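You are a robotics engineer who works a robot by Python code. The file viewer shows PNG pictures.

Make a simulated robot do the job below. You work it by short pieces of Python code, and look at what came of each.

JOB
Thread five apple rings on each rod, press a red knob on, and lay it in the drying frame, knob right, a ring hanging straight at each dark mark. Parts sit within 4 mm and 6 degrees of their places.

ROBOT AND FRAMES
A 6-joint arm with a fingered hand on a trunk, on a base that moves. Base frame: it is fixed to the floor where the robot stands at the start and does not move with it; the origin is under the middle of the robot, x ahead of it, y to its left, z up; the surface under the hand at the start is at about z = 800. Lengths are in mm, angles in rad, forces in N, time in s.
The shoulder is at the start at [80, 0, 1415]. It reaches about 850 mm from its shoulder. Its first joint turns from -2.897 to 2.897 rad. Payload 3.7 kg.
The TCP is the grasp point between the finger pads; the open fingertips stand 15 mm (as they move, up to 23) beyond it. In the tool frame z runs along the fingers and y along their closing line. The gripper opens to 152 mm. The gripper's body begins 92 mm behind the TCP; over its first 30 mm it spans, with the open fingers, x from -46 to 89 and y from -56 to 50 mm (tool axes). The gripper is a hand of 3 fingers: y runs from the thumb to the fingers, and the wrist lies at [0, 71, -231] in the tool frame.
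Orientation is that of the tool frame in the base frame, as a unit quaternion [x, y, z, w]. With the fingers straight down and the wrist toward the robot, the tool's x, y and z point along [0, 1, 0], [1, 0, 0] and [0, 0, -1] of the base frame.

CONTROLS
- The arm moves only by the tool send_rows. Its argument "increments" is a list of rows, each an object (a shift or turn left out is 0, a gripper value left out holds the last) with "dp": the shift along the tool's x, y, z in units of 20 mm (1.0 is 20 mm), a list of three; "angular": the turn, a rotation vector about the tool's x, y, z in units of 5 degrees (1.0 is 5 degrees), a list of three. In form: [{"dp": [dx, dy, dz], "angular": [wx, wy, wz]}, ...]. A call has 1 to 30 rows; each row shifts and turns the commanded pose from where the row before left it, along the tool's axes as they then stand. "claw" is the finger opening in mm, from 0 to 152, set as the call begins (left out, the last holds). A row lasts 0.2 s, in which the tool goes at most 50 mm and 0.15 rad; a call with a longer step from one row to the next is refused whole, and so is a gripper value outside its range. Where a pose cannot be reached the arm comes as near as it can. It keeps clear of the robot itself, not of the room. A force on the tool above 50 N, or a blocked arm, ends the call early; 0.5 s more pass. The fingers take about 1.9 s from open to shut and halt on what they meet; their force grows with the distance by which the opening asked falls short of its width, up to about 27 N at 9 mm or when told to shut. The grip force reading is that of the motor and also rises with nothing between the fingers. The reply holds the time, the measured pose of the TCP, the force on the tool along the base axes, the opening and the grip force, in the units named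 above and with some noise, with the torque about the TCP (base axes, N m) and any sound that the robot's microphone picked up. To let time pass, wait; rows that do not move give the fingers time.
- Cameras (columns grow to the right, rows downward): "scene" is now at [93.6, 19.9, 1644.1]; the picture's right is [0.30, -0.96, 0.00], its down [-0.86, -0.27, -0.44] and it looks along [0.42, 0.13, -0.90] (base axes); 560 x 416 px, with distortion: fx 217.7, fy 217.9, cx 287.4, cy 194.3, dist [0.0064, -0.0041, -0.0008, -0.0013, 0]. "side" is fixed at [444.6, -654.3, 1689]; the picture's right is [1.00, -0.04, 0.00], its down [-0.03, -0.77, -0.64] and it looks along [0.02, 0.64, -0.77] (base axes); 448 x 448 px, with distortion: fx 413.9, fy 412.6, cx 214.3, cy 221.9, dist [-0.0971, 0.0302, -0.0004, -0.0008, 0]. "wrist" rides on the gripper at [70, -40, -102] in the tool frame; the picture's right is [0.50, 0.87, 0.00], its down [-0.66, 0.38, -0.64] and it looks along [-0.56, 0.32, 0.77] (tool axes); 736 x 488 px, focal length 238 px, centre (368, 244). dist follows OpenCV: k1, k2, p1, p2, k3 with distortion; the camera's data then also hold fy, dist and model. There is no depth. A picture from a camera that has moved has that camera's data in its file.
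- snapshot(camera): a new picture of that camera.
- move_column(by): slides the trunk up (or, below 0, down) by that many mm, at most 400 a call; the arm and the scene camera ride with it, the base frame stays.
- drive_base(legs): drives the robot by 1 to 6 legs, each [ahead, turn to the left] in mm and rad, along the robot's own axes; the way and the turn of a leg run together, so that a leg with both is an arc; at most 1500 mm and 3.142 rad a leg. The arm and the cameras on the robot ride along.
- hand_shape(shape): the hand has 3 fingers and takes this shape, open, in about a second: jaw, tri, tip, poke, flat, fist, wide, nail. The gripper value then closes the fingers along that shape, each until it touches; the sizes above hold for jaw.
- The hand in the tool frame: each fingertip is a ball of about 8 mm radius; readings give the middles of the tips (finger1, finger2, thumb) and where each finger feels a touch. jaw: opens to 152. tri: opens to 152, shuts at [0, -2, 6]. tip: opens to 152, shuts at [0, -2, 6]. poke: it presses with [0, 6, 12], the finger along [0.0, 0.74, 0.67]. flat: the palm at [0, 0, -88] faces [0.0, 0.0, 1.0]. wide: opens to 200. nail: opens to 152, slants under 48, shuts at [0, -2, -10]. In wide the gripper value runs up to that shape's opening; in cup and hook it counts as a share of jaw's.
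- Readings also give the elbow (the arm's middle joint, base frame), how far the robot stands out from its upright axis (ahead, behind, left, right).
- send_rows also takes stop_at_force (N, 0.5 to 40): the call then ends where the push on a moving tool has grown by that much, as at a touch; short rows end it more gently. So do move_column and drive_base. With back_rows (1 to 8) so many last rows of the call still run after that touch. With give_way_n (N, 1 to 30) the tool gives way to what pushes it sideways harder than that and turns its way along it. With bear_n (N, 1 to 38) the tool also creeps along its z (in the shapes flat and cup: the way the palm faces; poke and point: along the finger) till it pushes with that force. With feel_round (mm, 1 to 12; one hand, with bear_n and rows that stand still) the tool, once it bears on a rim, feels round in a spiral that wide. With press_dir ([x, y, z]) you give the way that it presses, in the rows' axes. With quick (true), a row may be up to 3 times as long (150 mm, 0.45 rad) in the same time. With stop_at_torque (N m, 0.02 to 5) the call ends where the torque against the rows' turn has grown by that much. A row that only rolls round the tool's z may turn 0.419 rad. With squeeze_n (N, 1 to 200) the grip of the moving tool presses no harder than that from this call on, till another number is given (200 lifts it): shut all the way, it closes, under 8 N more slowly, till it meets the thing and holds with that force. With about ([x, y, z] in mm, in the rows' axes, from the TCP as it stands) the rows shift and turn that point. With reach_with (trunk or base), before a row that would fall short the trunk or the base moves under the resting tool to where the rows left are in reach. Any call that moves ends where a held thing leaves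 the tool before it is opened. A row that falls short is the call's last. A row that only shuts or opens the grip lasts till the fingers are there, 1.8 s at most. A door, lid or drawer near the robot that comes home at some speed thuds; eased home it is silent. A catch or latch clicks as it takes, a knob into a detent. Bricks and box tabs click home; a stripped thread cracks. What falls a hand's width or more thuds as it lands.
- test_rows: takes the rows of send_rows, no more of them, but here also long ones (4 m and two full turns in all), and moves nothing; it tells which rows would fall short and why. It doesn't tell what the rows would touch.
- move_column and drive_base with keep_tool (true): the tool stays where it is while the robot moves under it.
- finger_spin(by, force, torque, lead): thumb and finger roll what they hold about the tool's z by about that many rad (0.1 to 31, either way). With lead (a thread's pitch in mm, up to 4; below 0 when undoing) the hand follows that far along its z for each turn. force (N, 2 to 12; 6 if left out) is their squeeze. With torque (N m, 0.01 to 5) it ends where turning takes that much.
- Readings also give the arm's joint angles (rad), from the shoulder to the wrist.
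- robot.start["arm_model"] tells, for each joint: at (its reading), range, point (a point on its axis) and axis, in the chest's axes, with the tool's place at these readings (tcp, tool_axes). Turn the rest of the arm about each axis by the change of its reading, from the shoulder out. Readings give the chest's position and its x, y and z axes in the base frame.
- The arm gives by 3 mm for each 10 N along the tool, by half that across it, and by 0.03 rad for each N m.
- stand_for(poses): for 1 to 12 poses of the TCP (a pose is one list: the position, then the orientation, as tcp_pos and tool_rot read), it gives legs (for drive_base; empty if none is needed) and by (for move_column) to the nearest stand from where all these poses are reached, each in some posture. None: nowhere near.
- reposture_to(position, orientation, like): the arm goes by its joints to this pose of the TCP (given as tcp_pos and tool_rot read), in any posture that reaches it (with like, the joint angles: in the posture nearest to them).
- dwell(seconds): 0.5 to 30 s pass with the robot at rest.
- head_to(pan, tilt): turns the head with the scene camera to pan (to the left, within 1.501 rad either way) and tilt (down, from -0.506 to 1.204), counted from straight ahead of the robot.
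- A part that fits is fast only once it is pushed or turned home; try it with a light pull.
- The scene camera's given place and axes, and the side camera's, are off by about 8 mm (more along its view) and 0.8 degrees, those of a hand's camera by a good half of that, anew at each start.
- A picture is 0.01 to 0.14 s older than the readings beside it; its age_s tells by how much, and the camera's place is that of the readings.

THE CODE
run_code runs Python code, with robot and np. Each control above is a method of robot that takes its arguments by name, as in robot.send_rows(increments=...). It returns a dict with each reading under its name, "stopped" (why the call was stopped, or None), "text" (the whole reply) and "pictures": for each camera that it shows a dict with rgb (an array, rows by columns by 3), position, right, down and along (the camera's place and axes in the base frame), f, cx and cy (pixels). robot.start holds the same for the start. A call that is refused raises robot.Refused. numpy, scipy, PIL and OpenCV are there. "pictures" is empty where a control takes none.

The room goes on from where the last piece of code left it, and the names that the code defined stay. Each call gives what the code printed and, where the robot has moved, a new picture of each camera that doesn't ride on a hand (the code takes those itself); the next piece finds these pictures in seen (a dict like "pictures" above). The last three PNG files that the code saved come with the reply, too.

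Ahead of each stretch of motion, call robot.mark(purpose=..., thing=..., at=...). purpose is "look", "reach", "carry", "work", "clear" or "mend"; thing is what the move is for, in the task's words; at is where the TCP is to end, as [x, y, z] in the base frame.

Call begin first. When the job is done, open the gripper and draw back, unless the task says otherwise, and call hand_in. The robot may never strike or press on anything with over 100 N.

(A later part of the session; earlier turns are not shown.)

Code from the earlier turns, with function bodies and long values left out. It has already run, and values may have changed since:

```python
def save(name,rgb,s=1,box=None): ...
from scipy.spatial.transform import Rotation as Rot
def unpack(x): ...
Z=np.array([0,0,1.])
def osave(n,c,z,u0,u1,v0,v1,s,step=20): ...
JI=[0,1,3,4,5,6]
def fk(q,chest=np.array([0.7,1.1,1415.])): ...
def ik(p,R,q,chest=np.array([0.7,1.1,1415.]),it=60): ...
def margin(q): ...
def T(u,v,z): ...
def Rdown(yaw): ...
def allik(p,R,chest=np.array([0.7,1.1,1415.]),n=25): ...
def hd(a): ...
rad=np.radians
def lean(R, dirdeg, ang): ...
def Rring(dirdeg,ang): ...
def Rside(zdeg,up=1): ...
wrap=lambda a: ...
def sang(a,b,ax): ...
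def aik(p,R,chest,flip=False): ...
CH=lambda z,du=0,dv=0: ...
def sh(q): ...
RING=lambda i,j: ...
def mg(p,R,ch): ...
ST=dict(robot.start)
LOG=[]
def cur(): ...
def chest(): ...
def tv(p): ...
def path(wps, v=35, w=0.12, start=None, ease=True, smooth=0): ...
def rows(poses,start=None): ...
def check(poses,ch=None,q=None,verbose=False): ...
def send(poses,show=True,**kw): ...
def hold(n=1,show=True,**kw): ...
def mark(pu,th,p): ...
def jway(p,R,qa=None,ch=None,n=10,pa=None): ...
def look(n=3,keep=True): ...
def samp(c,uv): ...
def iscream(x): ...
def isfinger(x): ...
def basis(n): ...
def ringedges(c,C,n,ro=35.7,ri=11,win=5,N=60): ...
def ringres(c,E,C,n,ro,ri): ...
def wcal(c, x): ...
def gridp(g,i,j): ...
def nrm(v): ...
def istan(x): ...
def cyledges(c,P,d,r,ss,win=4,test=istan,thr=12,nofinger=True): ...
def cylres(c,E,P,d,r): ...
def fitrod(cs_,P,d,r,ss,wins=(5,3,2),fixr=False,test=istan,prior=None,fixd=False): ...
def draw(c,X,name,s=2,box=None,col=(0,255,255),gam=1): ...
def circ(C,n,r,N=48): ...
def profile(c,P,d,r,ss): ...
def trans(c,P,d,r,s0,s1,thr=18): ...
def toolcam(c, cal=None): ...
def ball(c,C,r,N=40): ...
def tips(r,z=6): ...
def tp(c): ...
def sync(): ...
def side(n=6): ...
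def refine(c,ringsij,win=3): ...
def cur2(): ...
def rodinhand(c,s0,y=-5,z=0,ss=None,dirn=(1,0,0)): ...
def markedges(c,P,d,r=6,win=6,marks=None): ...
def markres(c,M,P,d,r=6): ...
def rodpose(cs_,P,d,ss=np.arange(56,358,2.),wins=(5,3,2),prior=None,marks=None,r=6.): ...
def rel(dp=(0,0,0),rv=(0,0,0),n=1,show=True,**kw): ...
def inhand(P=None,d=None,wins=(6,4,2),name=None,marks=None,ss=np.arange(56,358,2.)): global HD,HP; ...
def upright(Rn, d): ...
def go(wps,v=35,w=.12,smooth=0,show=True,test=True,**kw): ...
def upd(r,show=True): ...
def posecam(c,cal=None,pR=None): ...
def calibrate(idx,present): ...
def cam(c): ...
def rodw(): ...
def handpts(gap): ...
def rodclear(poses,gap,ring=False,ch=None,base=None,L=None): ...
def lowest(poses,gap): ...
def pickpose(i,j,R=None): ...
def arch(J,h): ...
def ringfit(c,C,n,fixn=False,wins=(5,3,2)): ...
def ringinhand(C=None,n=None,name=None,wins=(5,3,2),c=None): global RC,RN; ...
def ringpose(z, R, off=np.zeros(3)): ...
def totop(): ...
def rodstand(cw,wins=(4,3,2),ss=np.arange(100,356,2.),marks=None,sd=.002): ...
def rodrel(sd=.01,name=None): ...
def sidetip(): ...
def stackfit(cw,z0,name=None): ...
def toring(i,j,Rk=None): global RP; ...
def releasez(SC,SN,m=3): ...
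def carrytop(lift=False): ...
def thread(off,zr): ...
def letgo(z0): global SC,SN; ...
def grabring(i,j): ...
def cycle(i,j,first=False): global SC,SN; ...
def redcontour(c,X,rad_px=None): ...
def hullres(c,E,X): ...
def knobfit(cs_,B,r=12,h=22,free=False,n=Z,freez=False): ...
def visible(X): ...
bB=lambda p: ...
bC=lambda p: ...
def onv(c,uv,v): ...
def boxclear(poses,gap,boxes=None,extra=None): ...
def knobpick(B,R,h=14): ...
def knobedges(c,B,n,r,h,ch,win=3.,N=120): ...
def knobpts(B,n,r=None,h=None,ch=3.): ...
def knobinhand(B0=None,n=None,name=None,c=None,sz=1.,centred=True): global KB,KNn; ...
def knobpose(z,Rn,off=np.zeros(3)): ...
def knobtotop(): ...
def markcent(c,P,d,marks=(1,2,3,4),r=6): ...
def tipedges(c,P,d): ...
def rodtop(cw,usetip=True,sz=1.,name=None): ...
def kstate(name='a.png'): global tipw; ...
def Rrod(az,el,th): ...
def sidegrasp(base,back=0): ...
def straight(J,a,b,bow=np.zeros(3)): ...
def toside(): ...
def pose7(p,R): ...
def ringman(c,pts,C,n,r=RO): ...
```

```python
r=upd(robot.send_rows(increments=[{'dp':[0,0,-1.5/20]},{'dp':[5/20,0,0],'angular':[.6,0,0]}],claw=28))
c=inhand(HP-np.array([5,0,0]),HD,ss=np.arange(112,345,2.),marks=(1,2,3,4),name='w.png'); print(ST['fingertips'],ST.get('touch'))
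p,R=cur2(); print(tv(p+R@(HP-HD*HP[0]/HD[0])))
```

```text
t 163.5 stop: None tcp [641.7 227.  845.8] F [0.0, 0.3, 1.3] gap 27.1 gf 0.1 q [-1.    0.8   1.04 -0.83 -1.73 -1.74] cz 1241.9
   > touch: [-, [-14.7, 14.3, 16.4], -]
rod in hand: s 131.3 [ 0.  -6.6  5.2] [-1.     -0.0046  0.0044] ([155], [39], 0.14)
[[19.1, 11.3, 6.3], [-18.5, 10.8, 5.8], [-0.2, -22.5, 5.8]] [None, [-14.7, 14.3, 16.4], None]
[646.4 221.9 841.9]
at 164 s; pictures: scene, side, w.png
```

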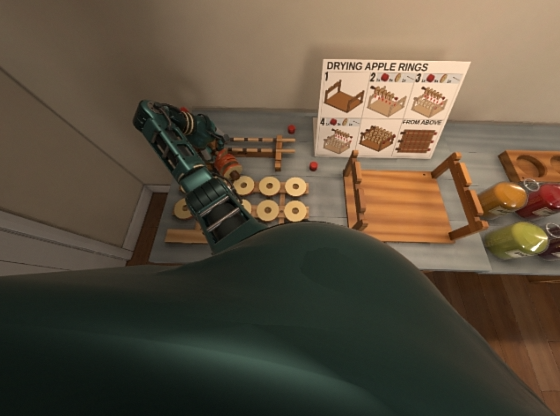

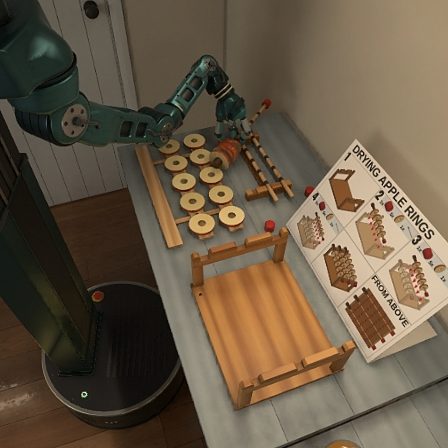

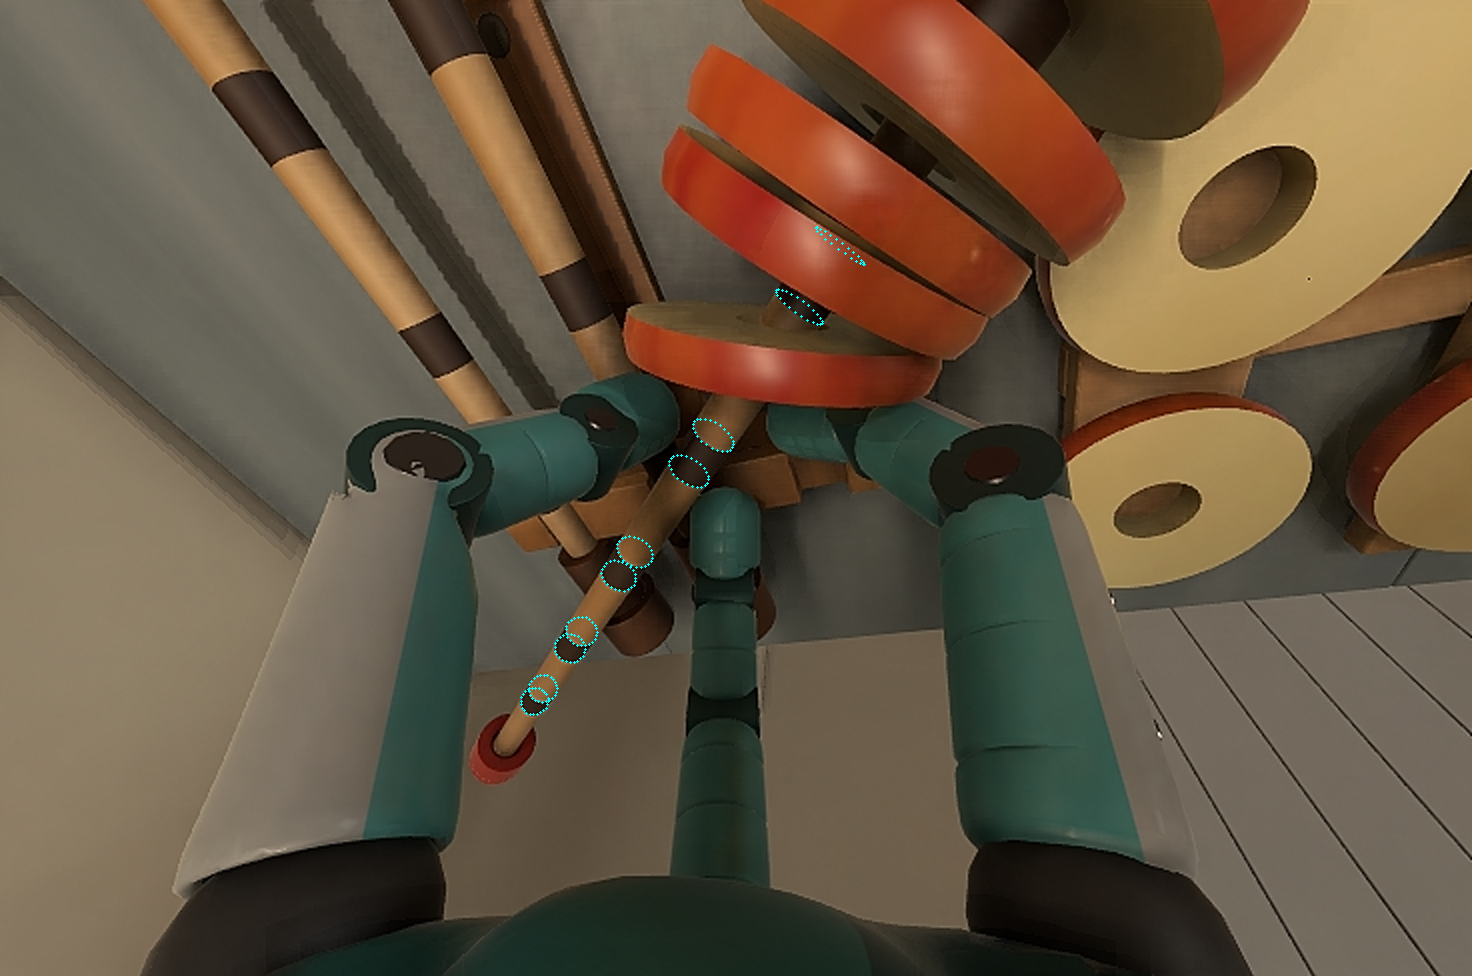

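```python
r=rel((0,0,0),(rad(3),0,0),n=1,about=[0,11,6])
c=inhand(HP,HD,ss=np.arange(112,345,2.),marks=(1,2,3,4))
r=hold(2,claw=0,squeeze_n=14); print(ST['fingertips'],ST.get('touch'))
c=inhand(HP,HD,ss=np.arange(112,345,2.),marks=(1,2,3,4),name='w.png'); print(ST['fingertips'],ST.get('touch'))
```

```text
t 164.2 stop: None tcp [643.4 228.3 846.7] F [-1.3, 0.3, 1.2] gap 28.4 gf 0.1 q [-1.02  0.8   1.01 -0.89 -1.72 -1.72] cz 1242.0
   > touch: [-, [-15.9, 15.2, 16.2], -]
rod in hand: s 132.3 [ 0.  -6.2  6.3] [-1.     -0.0072  0.0024] ([146], [39], 0.13)
t 165.5 stop: None tcp [643.2 228.  846.4] F [-0.6, -0.2, 0.0] gap 12.7 gf 9.1 q [-1.02  0.8   1.01 -0.89 -1.72 -1.72] cz 1242.0
   > mean force: [-0.15, 0.09, 0.45]
   > touch: [[7.8, -2.2, 7.5], [-9.2, 11.0, 15.9], [0.3, -14.1, 6.5]]
[[8.1, 5.3, 7.6], [-13.0, 8.8, 5.4], [-0.1, -21.8, 7.3]] [[7.8, -2.2, 7.5], [-9.2, 11.0, 15.9], [0.3, -14.1, 6.5]]
rod in hand: s 131.3 [ 0.  -8.7  4. ] [-0.9999  0.0118 -0.0121] ([138], [35], 0.14)
[[8.1, 5.3, 7.6], [-13.0, 8.8, 5.4], [-0.1, -21.8, 7.3]] [[7.8, -2.2, 7.5], [-9.2, 11.0, 15.9], [0.3, -14.1, 6.5]]
at 166 s; pictures: scene, side, w.png
```

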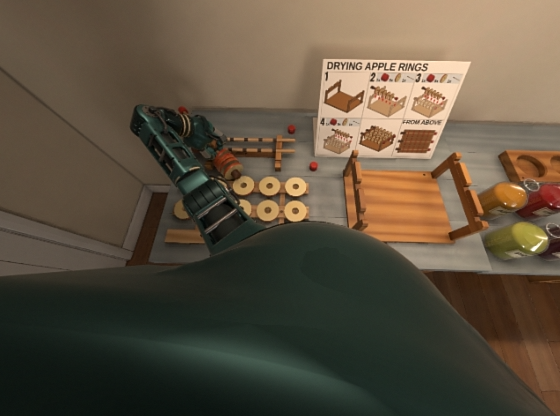

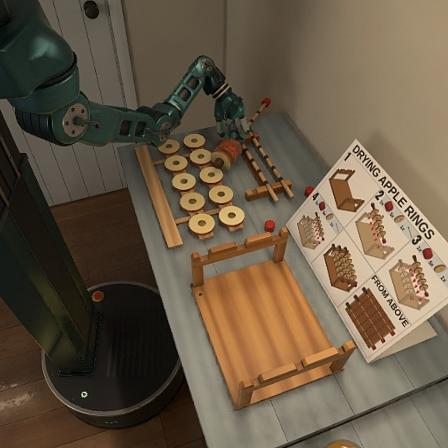

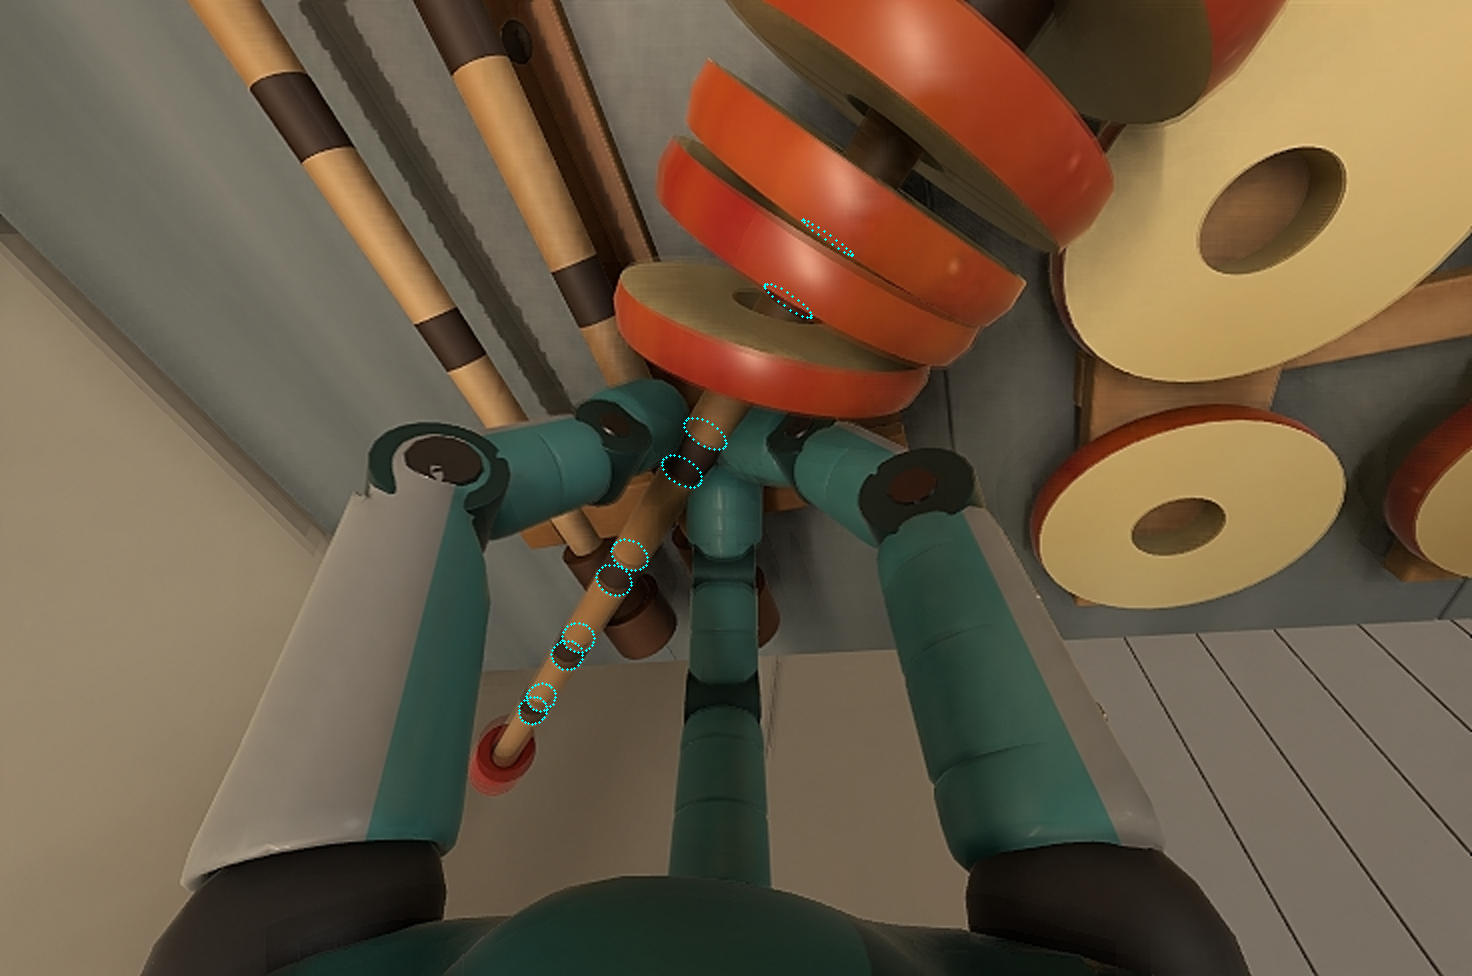

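```python
r=hold(1); print(ST['fingertips'],ST.get('touch'))
c=inhand(HP,HD,ss=np.arange(112,345,2.),marks=(1,2,3,4),name='w.png')
```

```text
t 166.4 stop: None tcp [641.3 227.3 846.2] F [0.9, 0.4, 1.0] gap 13.2 gf 14.2 q [-1.02  0.8   1.01 -0.89 -1.72 -1.72] cz 1242.0
   > mean force: [-0.35, -0.28, 0.06]
   > touch: [[4.3, -0.3, 3.4], [-3.8, 0.1, 4.2], [0.0, -14.1, 5.4]]
[[6.2, 2.1, 5.0], [-6.2, 4.6, 3.8], [0.1, -19.0, 6.4]] [[4.3, -0.3, 3.4], [-3.8, 0.1, 4.2], [0.0, -14.1, 5.4]]
rod in hand: s 130.9 [ 0.  -8.5  4.4] [-0.9998  0.0111 -0.0139] ([142], [35], 0.12)
at 166 s; pictures: scene, side, w.png
```

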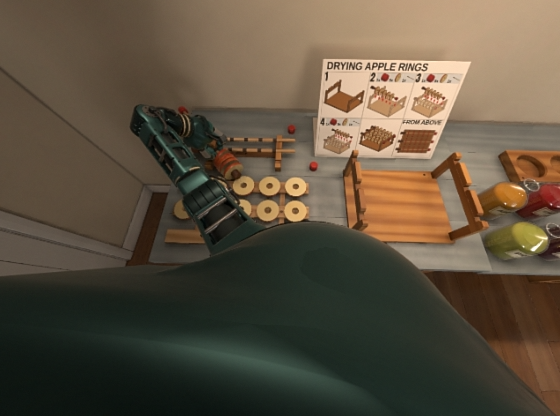

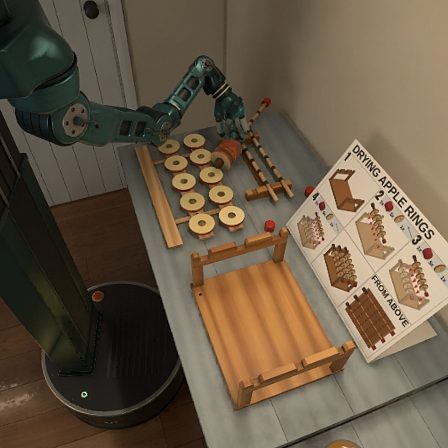

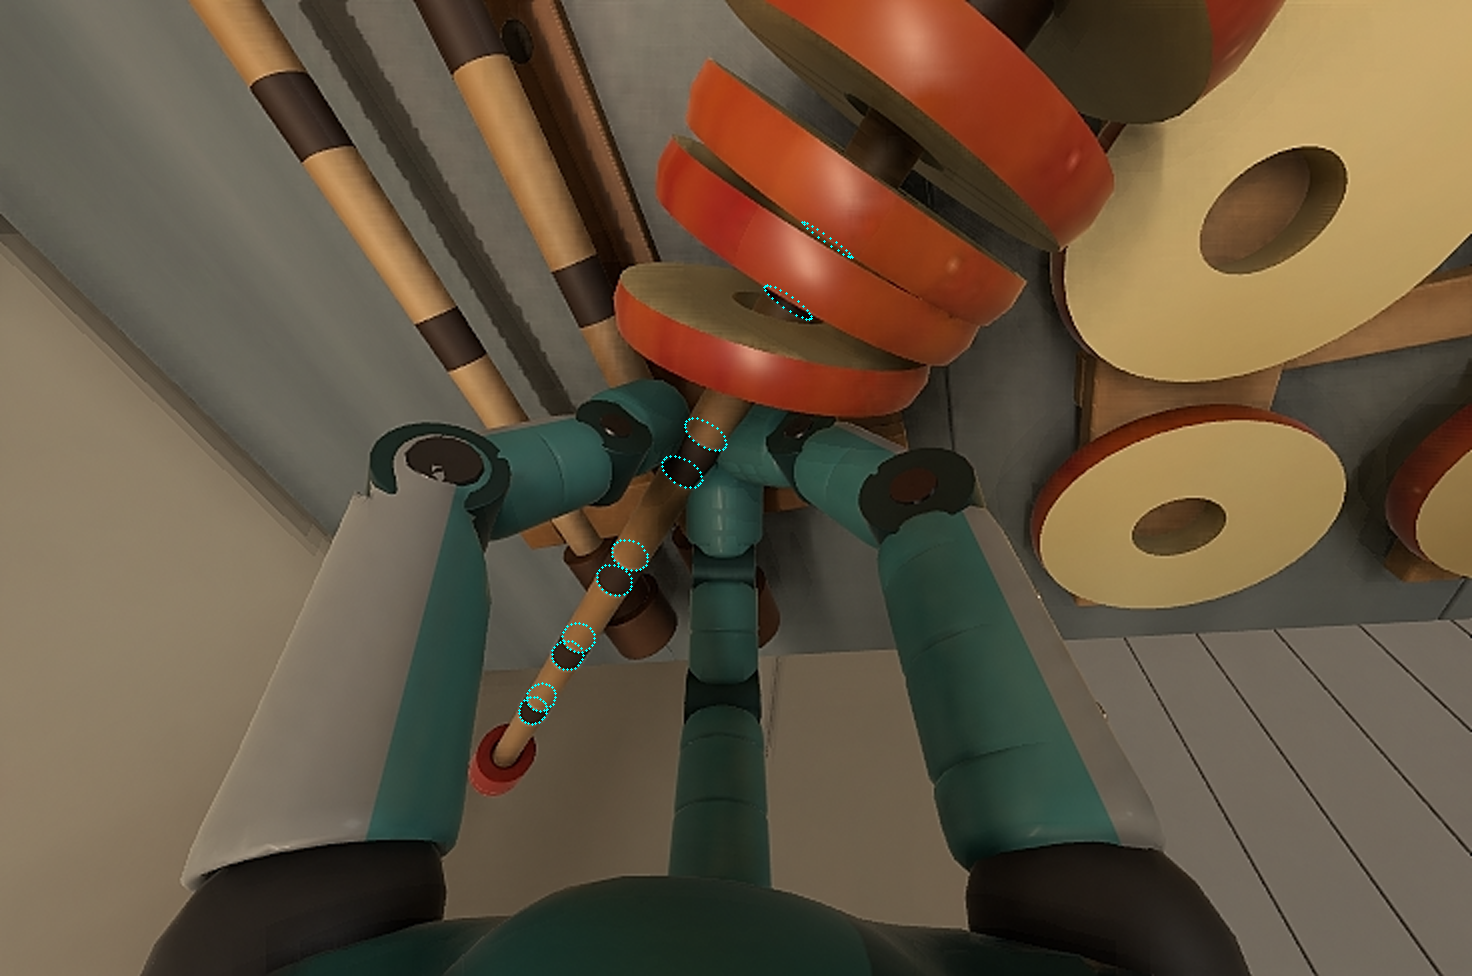

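```python
p,R=cur2(); mark('mend','fallen rod with rings',p+12*Z)
r=go([(p+12*Z,R)],v=6); print(ST['fingertips'],ST.get('touch'),ST['wrist_torque'])
c=inhand(HP,HD,ss=np.arange(112,345,2.),marks=(1,2,3,4),name='w.png',wins=(9,6,4,2))
p,R=cur2(); print('head',tv(p+R@HP),'knob',tv(p+R@(HP+360*HD)))
```

```text
t 167.9 stop: None tcp [643.6 227.  857.5] F [-1.1, 0.8, -3.0] gap 13.2 gf 14.0 q [-1.02  0.8   1.06 -0.9  -1.75 -1.75] cz 1242.0
   > touch: [[4.0, -0.2, 4.3], [-3.0, -0.6, 3.8], [-0.1, -14.3, 4.7]]
[[6.2, 2.1, 5.0], [-6.3, 4.0, 2.4], [0.1, -19.0, 6.4]] [[4.0, -0.2, 4.3], [-3.0, -0.6, 3.8], [-0.1, -14.3, 4.7]] [0.04, -0.02, 0.02]
rod in hand: s 131.0 [ 0.  -8.6  4.3] [-0.9947 -0.0084 -0.1027] ([149], [35], 0.1)
head [551.9 134.8 837.1] knob [819.4 370.6 886.8]
at 168 s; pictures: scene, side, w.png
```

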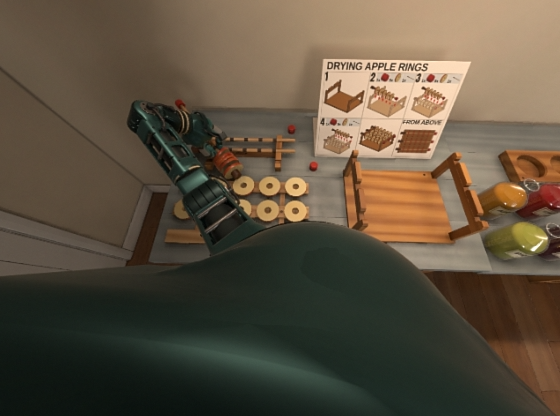

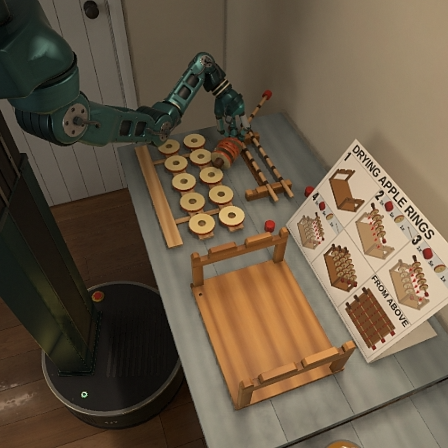

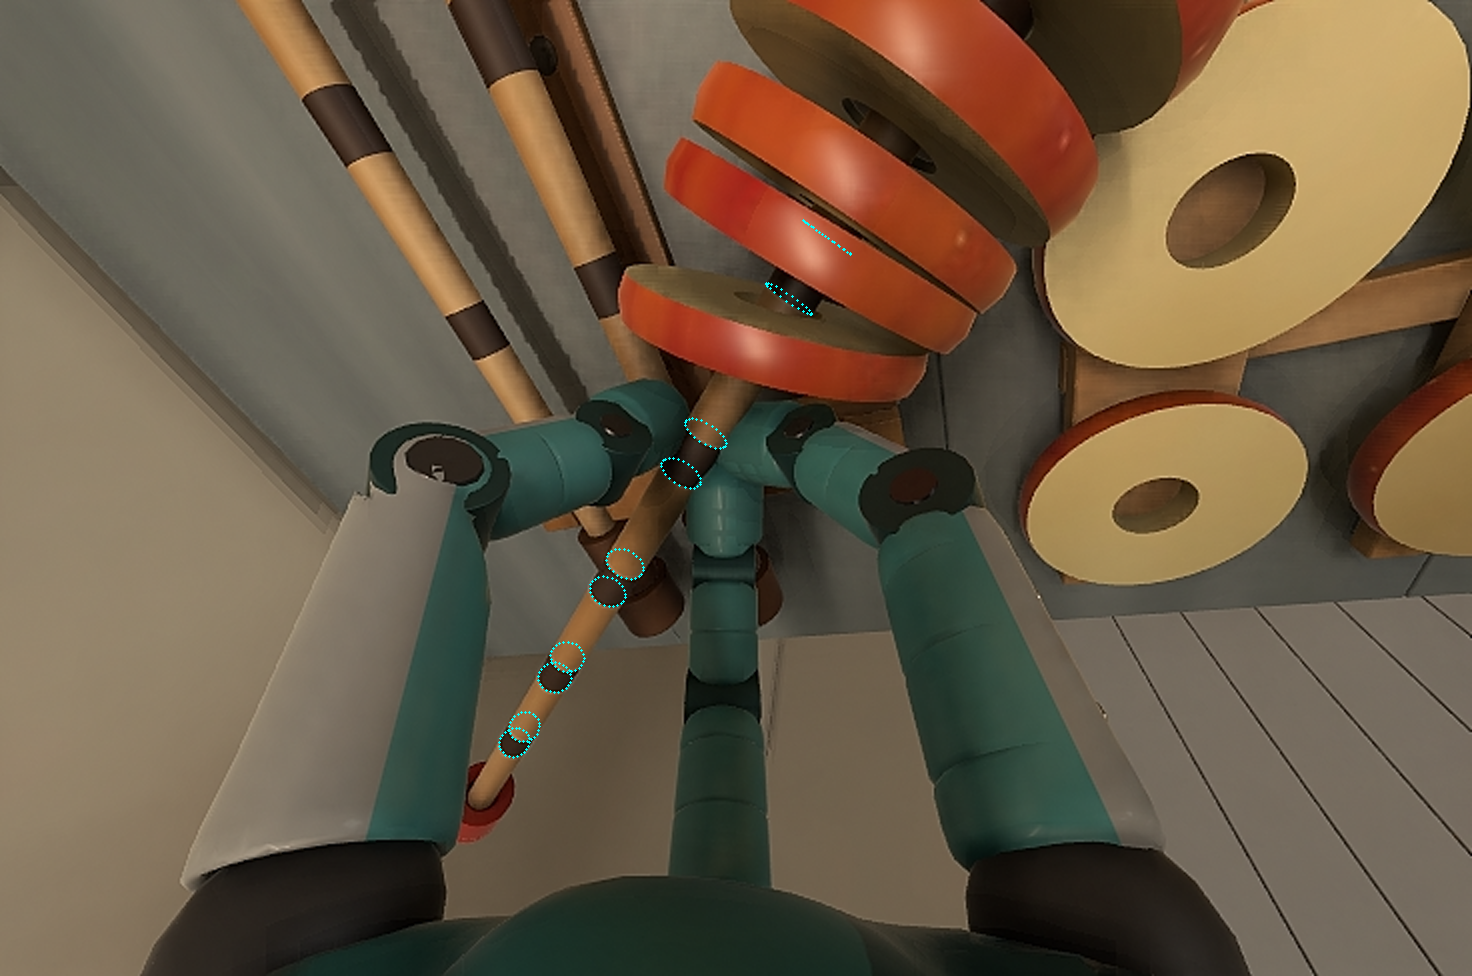

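```python
r=hold(2,squeeze_n=21); print(ST['fingertips'],ST.get('touch'),ST['wrist_torque'])
c=inhand(HP,HD,ss=np.arange(112,345,2.),marks=(1,2,3,4),name='w.png',wins=(6,4,2))
p,R=cur2(); print('head',tv(p+R@HP),'knob',tv(p+R@(HP+360*HD)))
print(ST['text'])
```

```text
t 168.4 stop: None tcp [643.7 227.2 857.6] F [0.2, 0.5, -1.9] gap 13.3 gf 21.5 q [-1.02  0.8   1.06 -0.9  -1.75 -1.75] cz 1242.0
   > mean force: [-0.38, 0.15, -1.39]
   > touch: [[3.5, 0.1, 4.2], [-3.6, 0.5, 2.8], [0.0, -13.9, 5.3]]
[[5.4, 2.4, 4.8], [-5.9, 2.9, 2.1], [0.1, -19.0, 6.4]] [[3.5, 0.1, 4.2], [-3.6, 0.5, 2.8], [0.0, -13.9, 5.3]] [0.03, 0.02, 0.02]
rod in hand: s 131.1 [ 0.  -8.6  4. ] [-0.9944 -0.0074 -0.1052] ([149], [35], 0.1)
head [552.  134.9 837.2] knob [819.  371.  887.7]
clock: 168.4
tcp_pos: [552.7, 400.7, 857.6]
tool_rot: [-0.477, 0.875, -0.069, 0.058]
ft_force: [0.2, 0.5, -1.9]
mean force: [-0.38, 0.15, -1.39]
wrist_torque: [0.03, 0.02, 0.02]
finger_gap: 13.3
grasp_force: 21.5
shape: jaw
fingertips: [[5.4, 2.4, 4.8], [-5.9, 2.9, 2.1], [0.1, -19.0, 6.4]]
touch: [[3.5, 0.1, 4.2], [-3.6, 0.5, 2.8], [0.0, -13.9, 5.3]]
joint angles: [-1.018, 0.805, 0.0, 1.056, -0.895, -1.747, -1.754]
elbow: [318.1, 231.3, 1028.8]
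trunk travel left (down, up): [-602.0, 238.0]
robot x, y, heading: [97.8, 2.0, -0.003]
stands out: [508.0, 268.0, 513.0, 304.0]
chest position: [96.4, 0.9, 1242.0]
chest axes: [[1.0, 0.0015, -0.0002], [-0.0015, 1.0, -0.0003], [0.0002, 0.0003, 1.0]]
head pan, tilt: [0.3, 1.117]
at 169 s; pictures: scene, side, w.png
```

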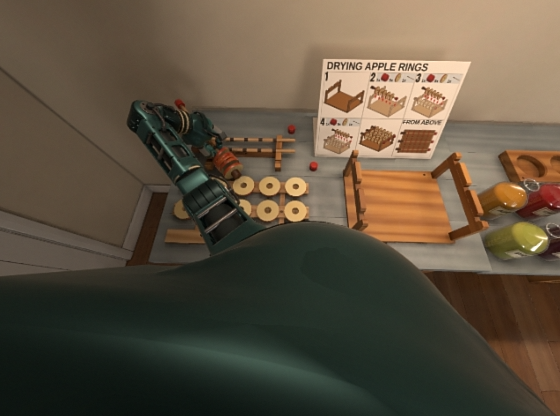

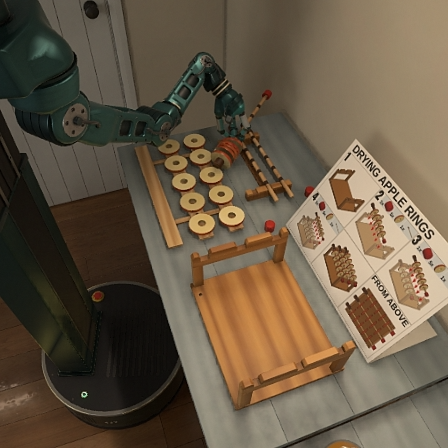

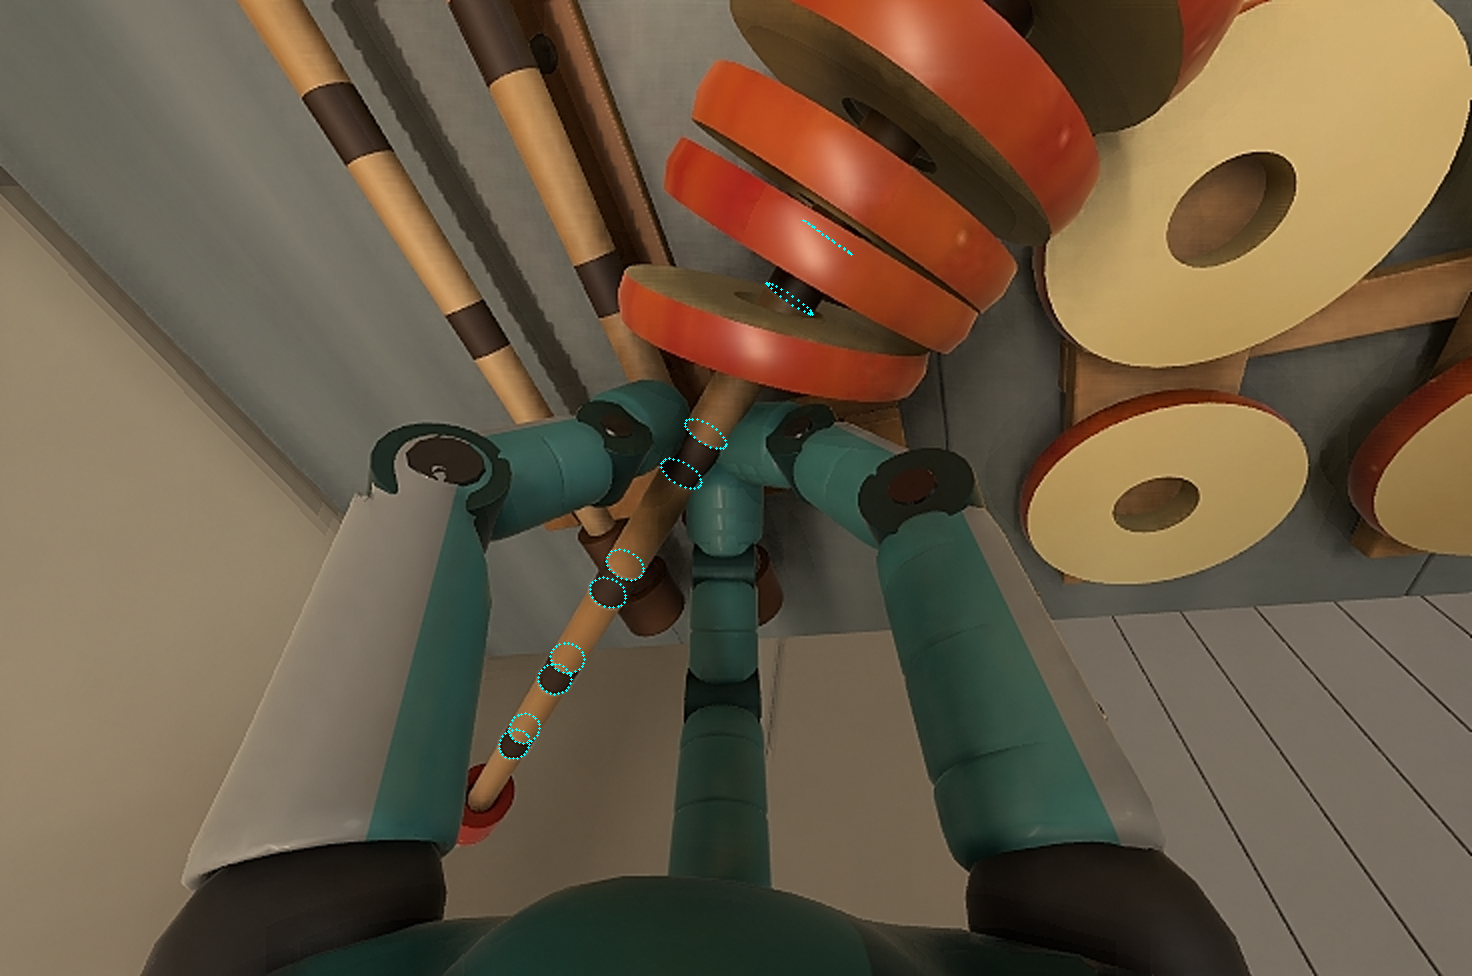

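```python
p,R=cur2(); hp_=p+R@HP; dd=R@HD; ax=nrm(np.cross(dd,Z)); dn=np.cross(dd,ax); piv=hp_+14*dn; print(tv(piv),dn)
wA=[]
for k in range(1,8):
    a_=rad(56)*k/7; Q=Rot.from_rotvec(ax*a_).as_matrix(); wA.append((piv+Q@(p-piv)+Z*(12*k/7),Q@R))
psA=path(wA,v=25,w=.10); qA=check(psA)
def armpts(ps,ch):
    out=[]
    for p_,R_ in ps:
        q=aik(p_,R_,ch); P=fk(q,ch)[2]; out.append(int(min(P[2][2],P[3][2],P[4][2])))
    return out
print(armpts(psA,chest())); print(tv(wA[-1][0]),(wA[-1][1].T@-Z).round(2))
ch=chest()+[0,0,200]
pB=wA[-1][0]+200*Z
for nm,pp,RR_ in (('B',pB,wA[-1][1]),('1',T(560,60,1140),Rrod(160,-65,-55)),('2',T(540,-40,1130),Rrod(90,-20,-72)),('3',T(520,-110,1140),Rrod(70,50,-65)),('3b',T(520,-110,1140),Rrod(50,50,-65)),('4',T(420,-300,1030),Rrod(85,-10,-65)),('5',T(394,-332,960),Rrod(90,-15,-60)),('6',T(394,-332,925),Rrod(90,0,-25))):
    q=aik(pp,RR_,ch); print(nm,None if q is None else (q[JI].round(2),round(margin(q),2),[tv(x) for x in fk(q,ch)[2][2:5:2]]),(RR_.T@-Z).round(2))
```

```text
[553.5 136.2 823.3] [ 0.07442853  0.11908824 -0.99009009]
rows 11 margin 0.24 jump 0.19 end [-1.03  0.1   2.3  -0.89 -1.47 -1.41]
[1016, 1002, 986, 972, 959, 947, 936, 926, 917, 909, 906]
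[579.5 171.3 960.7] [0.85 0.08 0.52]
B (array([-1.03,  0.1 ,  2.3 , -0.89, -1.47, -1.41]), np.float64(0.27), [array([ 220.6,   -2.7, 1106.2]), array([ 370.6,  133.8, 1275.3])]) [0.85 0.08 0.52]
1 (array([-0.45, -0.27,  2.43, -0.24, -1.03, -1.23]), np.float64(0.14), [array([ 113.5,  -58.5, 1103.8]), array([ 347.3,  -20.4, 1220.4])]) [ 0.91 -0.35  0.24]
2 (array([-0.6 , -0.18,  2.54, -0.48, -1.84, -0.04]), np.float64(0.03), [array([ 142.9,  -58. , 1100.2]), array([ 342.6,    7.3, 1260.2])]) [ 0.34 -0.89  0.29]
3 (array([ 0.4 , -0.22,  2.49,  0.96, -1.82,  0.35]), np.float64(0.07), [array([ 137.9,  -23.5, 1101.6]), array([ 309.5, -165.1, 1243.8])]) [-0.77 -0.58  0.27]
3b (array([ 0.  , -0.36,  2.59,  0.5 , -1.41,  0.75]), np.float64(-0.03), [array([  85. ,  -24. , 1110.6]), array([ 303.3,  -89.8, 1243.8])]) [-0.77 -0.58  0.27]
4 (array([ 0.94, -0.19,  2.23,  0.33, -1.7 , -1.08]), np.float64(0.31), [array([ 159.7,  -22.6, 1100.3]), array([ 244.1, -256.5, 1189.1])]) [ 0.17 -0.89  0.42]
5 (array([ 1.03, -0.15,  1.98,  0.28, -1.49, -1.34]), np.float64(0.52), [array([ 165. ,  -32.2, 1099.6]), array([ 229.7, -286.4, 1130.5])]) [ 0.26 -0.84  0.48]
6 (array([ 0.69,  0.14,  1.77, -0.24, -2.05, -1.07]), np.float64(-0.04), [array([ 215.9, -118.1, 1109.3]), array([ 360.7, -332.1, 1163.8])]) [ 0.   -0.42  0.91]
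at 169 s; pictures: none, as the robot has not moved
```

```python
for cz in (1400,1470):
  ch=np.array([-2,0,cz]); print(cz)
  for nm,pp,RR_ in (('B',wA[-1][0]+[-100,0,cz-1242],wA[-1][1]),('1',T(520,80,1110),Rrod(160,-65,-55)),('2',T(520,-40,1100),Rrod(90,-20,-72)),('3',T(500,-110,1140),Rrod(70,50,-65)),('3b',T(500,-110,1140),Rrod(50,50,-65)),('4',T(420,-300,1030),Rrod(85,-10,-65)),('5',T(394,-332,960),Rrod(90,-15,-60)),('6',T(394,-332,925),Rrod(90,0,-25)),('7',T(394,-332,925),Rrod(90,0,-50)),('8',T(482,-332,925),Rrod(90,0,-20)),('9',T(570,-332,925),Rrod(90,0,-20))):
    q=aik(pp,RR_,ch); print(nm,None if q is None else (q[JI].round(2),round(margin(q),2),[tv(x) for x in fk(q,ch)[2][2:5:2]]),(RR_.T@-Z).round(2))
```

```text
1400
B (array([-1.03,  0.1 ,  2.3 , -0.9 , -1.47, -1.41]), np.float64(0.27), [array([ 125.6,   24.7, 1064.2]), array([ 274.7,  162.2, 1233.3])]) [0.85 0.08 0.52]
1 (array([-0.38, -0.09,  2.32, -0.16, -1.09, -1.31]), np.float64(0.25), [array([  80.4,  -21.8, 1057.2]), array([ 3.0730e+02, -4.0000e-01,  1.1904e+03])]) [ 0.91 -0.35  0.24]
2 (array([-0.41,  0.04,  2.37, -0.37, -1.83, -0.18]), np.float64(0.18), [array([ 121.8,  -16.7, 1060.4]), array([ 322.6,    7.3, 1230.2])]) [ 0.34 -0.89  0.29]
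3 (array([ 0.3 ,  0.09,  2.37,  0.94, -1.87,  0.55]), np.float64(0.14), [array([ 128.9,  -58.3, 1063.3]), array([ 289.5, -165.1, 1243.8])]) [-0.77 -0.58  0.27]
3b (array([ 0.02, -0.01,  2.49,  0.51, -1.63,  0.86]), np.float64(0.07), [array([ 104.3,  -31.9, 1058.5]), array([ 283.3,  -89.8, 1243.8])]) [-0.77 -0.58  0.27]
4 (array([ 0.66,  0.07,  2.14,  0.22, -1.78, -0.8 ]), np.float64(0.22), [array([ 108.5,  -68.9, 1062. ]), array([ 244.1, -256.5, 1189.1])]) [ 0.17 -0.89  0.42]
5 (array([ 0.75,  0.05,  1.92,  0.17, -1.57, -1.05]), np.float64(0.44), [array([ 100.8,  -66.7, 1061. ]), array([ 229.7, -286.4, 1130.5])]) [ 0.26 -0.84  0.48]
6 (array([ 0.54,  0.4 ,  1.55, -0.22, -2.12, -0.93]), np.float64(-0.11), [array([ 187. , -143.8, 1099.6]), array([ 360.7, -332.1, 1163.8])]) [ 0.   -0.42  0.91]
7 (array([ 0.74,  0.21,  1.71,  0.15, -1.82, -0.98]), np.float64(0.19), [array([ 128.7, -111.1, 1073.2]), array([ 262.9, -332.1, 1127.3])]) [ 0.   -0.77  0.64]
8 (array([ 0.38,  0.66,  1.09, -0.24, -2.02, -0.74]), np.float64(-0.01), [array([ 262.1, -169.3, 1153.2]), array([ 469.7, -332.1, 1165.8])]) [ 0.   -0.34  0.94]
9 None [ 0.   -0.34  0.94]
1470
B (array([-1.03,  0.1 ,  2.3 , -0.9 , -1.47, -1.41]), np.float64(0.27), [array([ 125.6,   24.7, 1134.2]), array([ 274.7,  162.2, 1303.3])]) [0.85 0.08 0.52]
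1 (array([-0.38, -0.17,  2.11, -0.2 , -0.81, -1.25]), np.float64(0.45), [array([  51.9,  -24.5, 1127.9]), array([ 3.0730e+02, -4.0000e-01,  1.1904e+03])]) [ 0.91 -0.35  0.24]
2 (array([-0.41, -0.08,  2.19, -0.36, -1.55, -0.08]), np.float64(0.38), [array([  81.2,  -21.5, 1127.2]), array([ 322.6,    7.3, 1230.2])]) [ 0.34 -0.89  0.29]
3 (array([ 0.3 , -0.04,  2.2 ,  0.89, -1.69,  0.31]), np.float64(0.32), [array([  91.9,  -33.8, 1127.7]), array([ 289.5, -165.1, 1243.8])]) [-0.77 -0.58  0.27]
3b (array([ 0.02, -0.15,  2.31,  0.52, -1.35,  0.7 ]), np.float64(0.25), [array([  57.7,  -16.8, 1127.6]), array([ 283.3,  -89.8, 1243.8])]) [-0.77 -0.58  0.27]
4 (array([ 0.66, -0.01,  1.94,  0.22, -1.52, -0.86]), np.float64(0.49), [array([  93.5,  -48.2, 1128.6]), array([ 244.1, -256.5, 1189.1])]) [ 0.17 -0.89  0.42]
5 (array([ 0.75,  0.02,  1.69,  0.18, -1.31, -1.1 ]), np.float64(0.7), [array([  96.1,  -58.6, 1129.7]), array([ 229.7, -286.4, 1130.5])]) [ 0.26 -0.84  0.48]
6 (array([ 0.54,  0.37,  1.32, -0.2 , -1.87, -0.87]), np.float64(0.13), [array([ 181.6, -138. , 1165.4]), array([ 360.7, -332.1, 1163.8])]) [ 0.   -0.42  0.91]
7 (array([ 0.74,  0.19,  1.46,  0.15, -1.56, -1.02]), np.float64(0.45), [array([ 126. , -106.7, 1141.6]), array([ 262.9, -332.1, 1127.3])]) [ 0.   -0.77  0.64]
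8 (array([ 0.38,  0.7 ,  0.76, -0.22, -1.73, -0.67]), np.float64(0.28), [array([ 268.3, -174.1, 1231. ]), array([ 469.7, -332.1, 1165.8])]) [ 0.   -0.34  0.94]
9 None [ 0.   -0.34  0.94]
at 169 s; pictures: none, as the robot has not moved
```

```python
for cz in (1475,):
  ch=np.array([96,0,cz]); print(cz)
  for nm,pp,RR_ in (('B',wA[-1][0]+[0,0,cz-1242],wA[-1][1]),('1',T(580,60,1130),Rrod(160,-65,-55)),('2',T(580,-60,1110),Rrod(90,-20,-72)),('3',T(560,-150,1140),Rrod(70,50,-65)),('4',T(450,-300,1030),Rrod(85,-10,-65)),('5',T(394,-332,960),Rrod(90,-15,-60)),('6',T(394,-332,925),Rrod(90,0,-25)),('7',T(394,-332,925),Rrod(90,0,-50)),('8',T(482,-332,925),Rrod(90,0,-20)),('9',T(570,-332,925),Rrod(90,0,-20)),('sp1',T(394,-490,935),lean(Rdown(rad(90)),90,30)),('sp1b',T(394,-280,935),lean(Rdown(rad(90)),90,30)),('sp3',T(570,-490,935),lean(Rdown(rad(90)),90,30))):
    q=aik(pp,RR_,ch); print(nm,None if q is None else (q[JI].round(2),round(margin(q),2),[tv(x) for x in fk(q,ch)[2][2:5:2]]),(RR_.T@-Z).round(2))
```

```text
1475
B (array([-1.03,  0.1 ,  2.29, -0.89, -1.47, -1.41]), np.float64(0.27), [array([ 220.5,   -2.9, 1139.4]), array([ 370.6,  133.8, 1308.3])]) [0.85 0.08 0.52]
1 (array([-0.44, -0.26,  2.25, -0.25, -0.86, -1.2 ]), np.float64(0.32), [array([ 116.7,  -58. , 1136.2]), array([ 367.3,  -20.4, 1210.5])]) [ 0.91 -0.35  0.24]
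2 (array([-0.46, -0.17,  2.3 , -0.39, -1.59, -0.04]), np.float64(0.27), [array([ 144.9,  -54.3, 1133. ]), array([ 382.6,  -12.7, 1240.2])]) [ 0.34 -0.89  0.29]
3 (array([ 0.42, -0.11,  2.25,  0.95, -1.76,  0.23]), np.float64(0.25), [array([ 167.8,  -49.4, 1132.1]), array([ 349.5, -205.1, 1243.8])]) [-0.77 -0.58  0.27]
4 (array([ 0.81, -0.18,  2.1 ,  0.28, -1.54, -1.01]), np.float64(0.47), [array([ 156.7,  -26.7, 1133.1]), array([ 274.1, -256.5, 1189.1])]) [ 0.17 -0.89  0.42]
5 (array([ 1.03, -0.16,  1.86,  0.28, -1.36, -1.38]), np.float64(0.64), [array([ 163.7,  -30.7, 1132.7]), array([ 229.7, -286.4, 1130.5])]) [ 0.26 -0.84  0.48]
6 (array([ 0.68,  0.13,  1.66, -0.23, -1.93, -1.04]), np.float64(0.08), [array([ 212.6, -114.6, 1141.1]), array([ 360.7, -332.1, 1163.8])]) [ 0.   -0.42  0.91]
7 (array([ 0.96, -0.01,  1.69,  0.17, -1.62, -1.23]), np.float64(0.38), [array([ 179.2,  -81.6, 1133.7]), array([ 262.9, -332.1, 1127.3])]) [ 0.   -0.77  0.64]
8 (array([ 0.46,  0.34,  1.36, -0.25, -1.95, -0.82]), np.float64(0.05), [array([ 276.9, -151.5, 1165.8]), array([ 469.7, -332.1, 1165.8])]) [ 0.   -0.34  0.94]
9 (array([ 0.34,  0.6 ,  0.93, -0.21, -1.81, -0.65]), np.float64(0.2), [array([ 347.2, -179.5, 1212.2]), array([ 557.7, -332.1, 1165.8])]) [ 0.   -0.34  0.94]
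sp1 (array([ 0.57,  0.15,  1.39, -1.09, -0.76, -1.91]), np.float64(1.09), [array([ 224.7, -115.6, 1143.1]), array([ 394. , -313.5, 1099.3])]) [0.   0.5  0.87]
sp1b (array([-0.06, -0.19,  1.77, -1.21, -1.35, -1.65]), np.float64(0.65), [array([ 139.2,  -43.2, 1133.5]), array([ 394. , -103.5, 1099.3])]) [0.   0.5  0.87]
sp3 None [0.   0.5  0.87]
at 169 s; pictures: none, as the robot has not moved
```

```python
mark('mend','fallen rod with rings',wA[-1][0])
r=go(wA,v=25,w=.10); print(ST['fingertips'],ST.get('touch'),ST['wrist_torque'])
c=inhand(HP,HD,ss=np.arange(112,345,2.),marks=(1,2,3,4),name='w.png',wins=(9,6,4,2))
p,R=cur2(); print('head',tv(p+R@HP),'knob',tv(p+R@(HP+360*HD)))
s=side(); save('s.png',s['rgb'],6,(150,50,310,230))
```

```text
t 171.2 stop: None tcp [579.8 170.1 960.8] F [0.2, 0.1, -0.8] gap 13.5 gf 21.2 q [-1.03  0.1   2.3  -0.89 -1.47 -1.41] cz 1242.0
   > touch: [[3.2, -0.1, 3.7], [-2.2, -0.4, 5.1], [-0.6, -15.6, 4.4]]
[[3.9, 1.7, 4.1], [-4.6, 3.4, 1.6], [0.1, -19.0, 6.4]] [[3.2, -0.1, 3.7], [-2.2, -0.4, 5.1], [-0.6, -15.6, 4.4]] [0.08, 0.01, -0.01]
rod in hand: s 131.0 [ 0.  -9.1  3.5] [-0.9823 -0.0287 -0.1849] ([150], [37], 0.09)
head [550.2 134.6 836.6] knob [ 649.9  217.8 1172.4]
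at 171 s; pictures: scene, side, w.png, s.png
```

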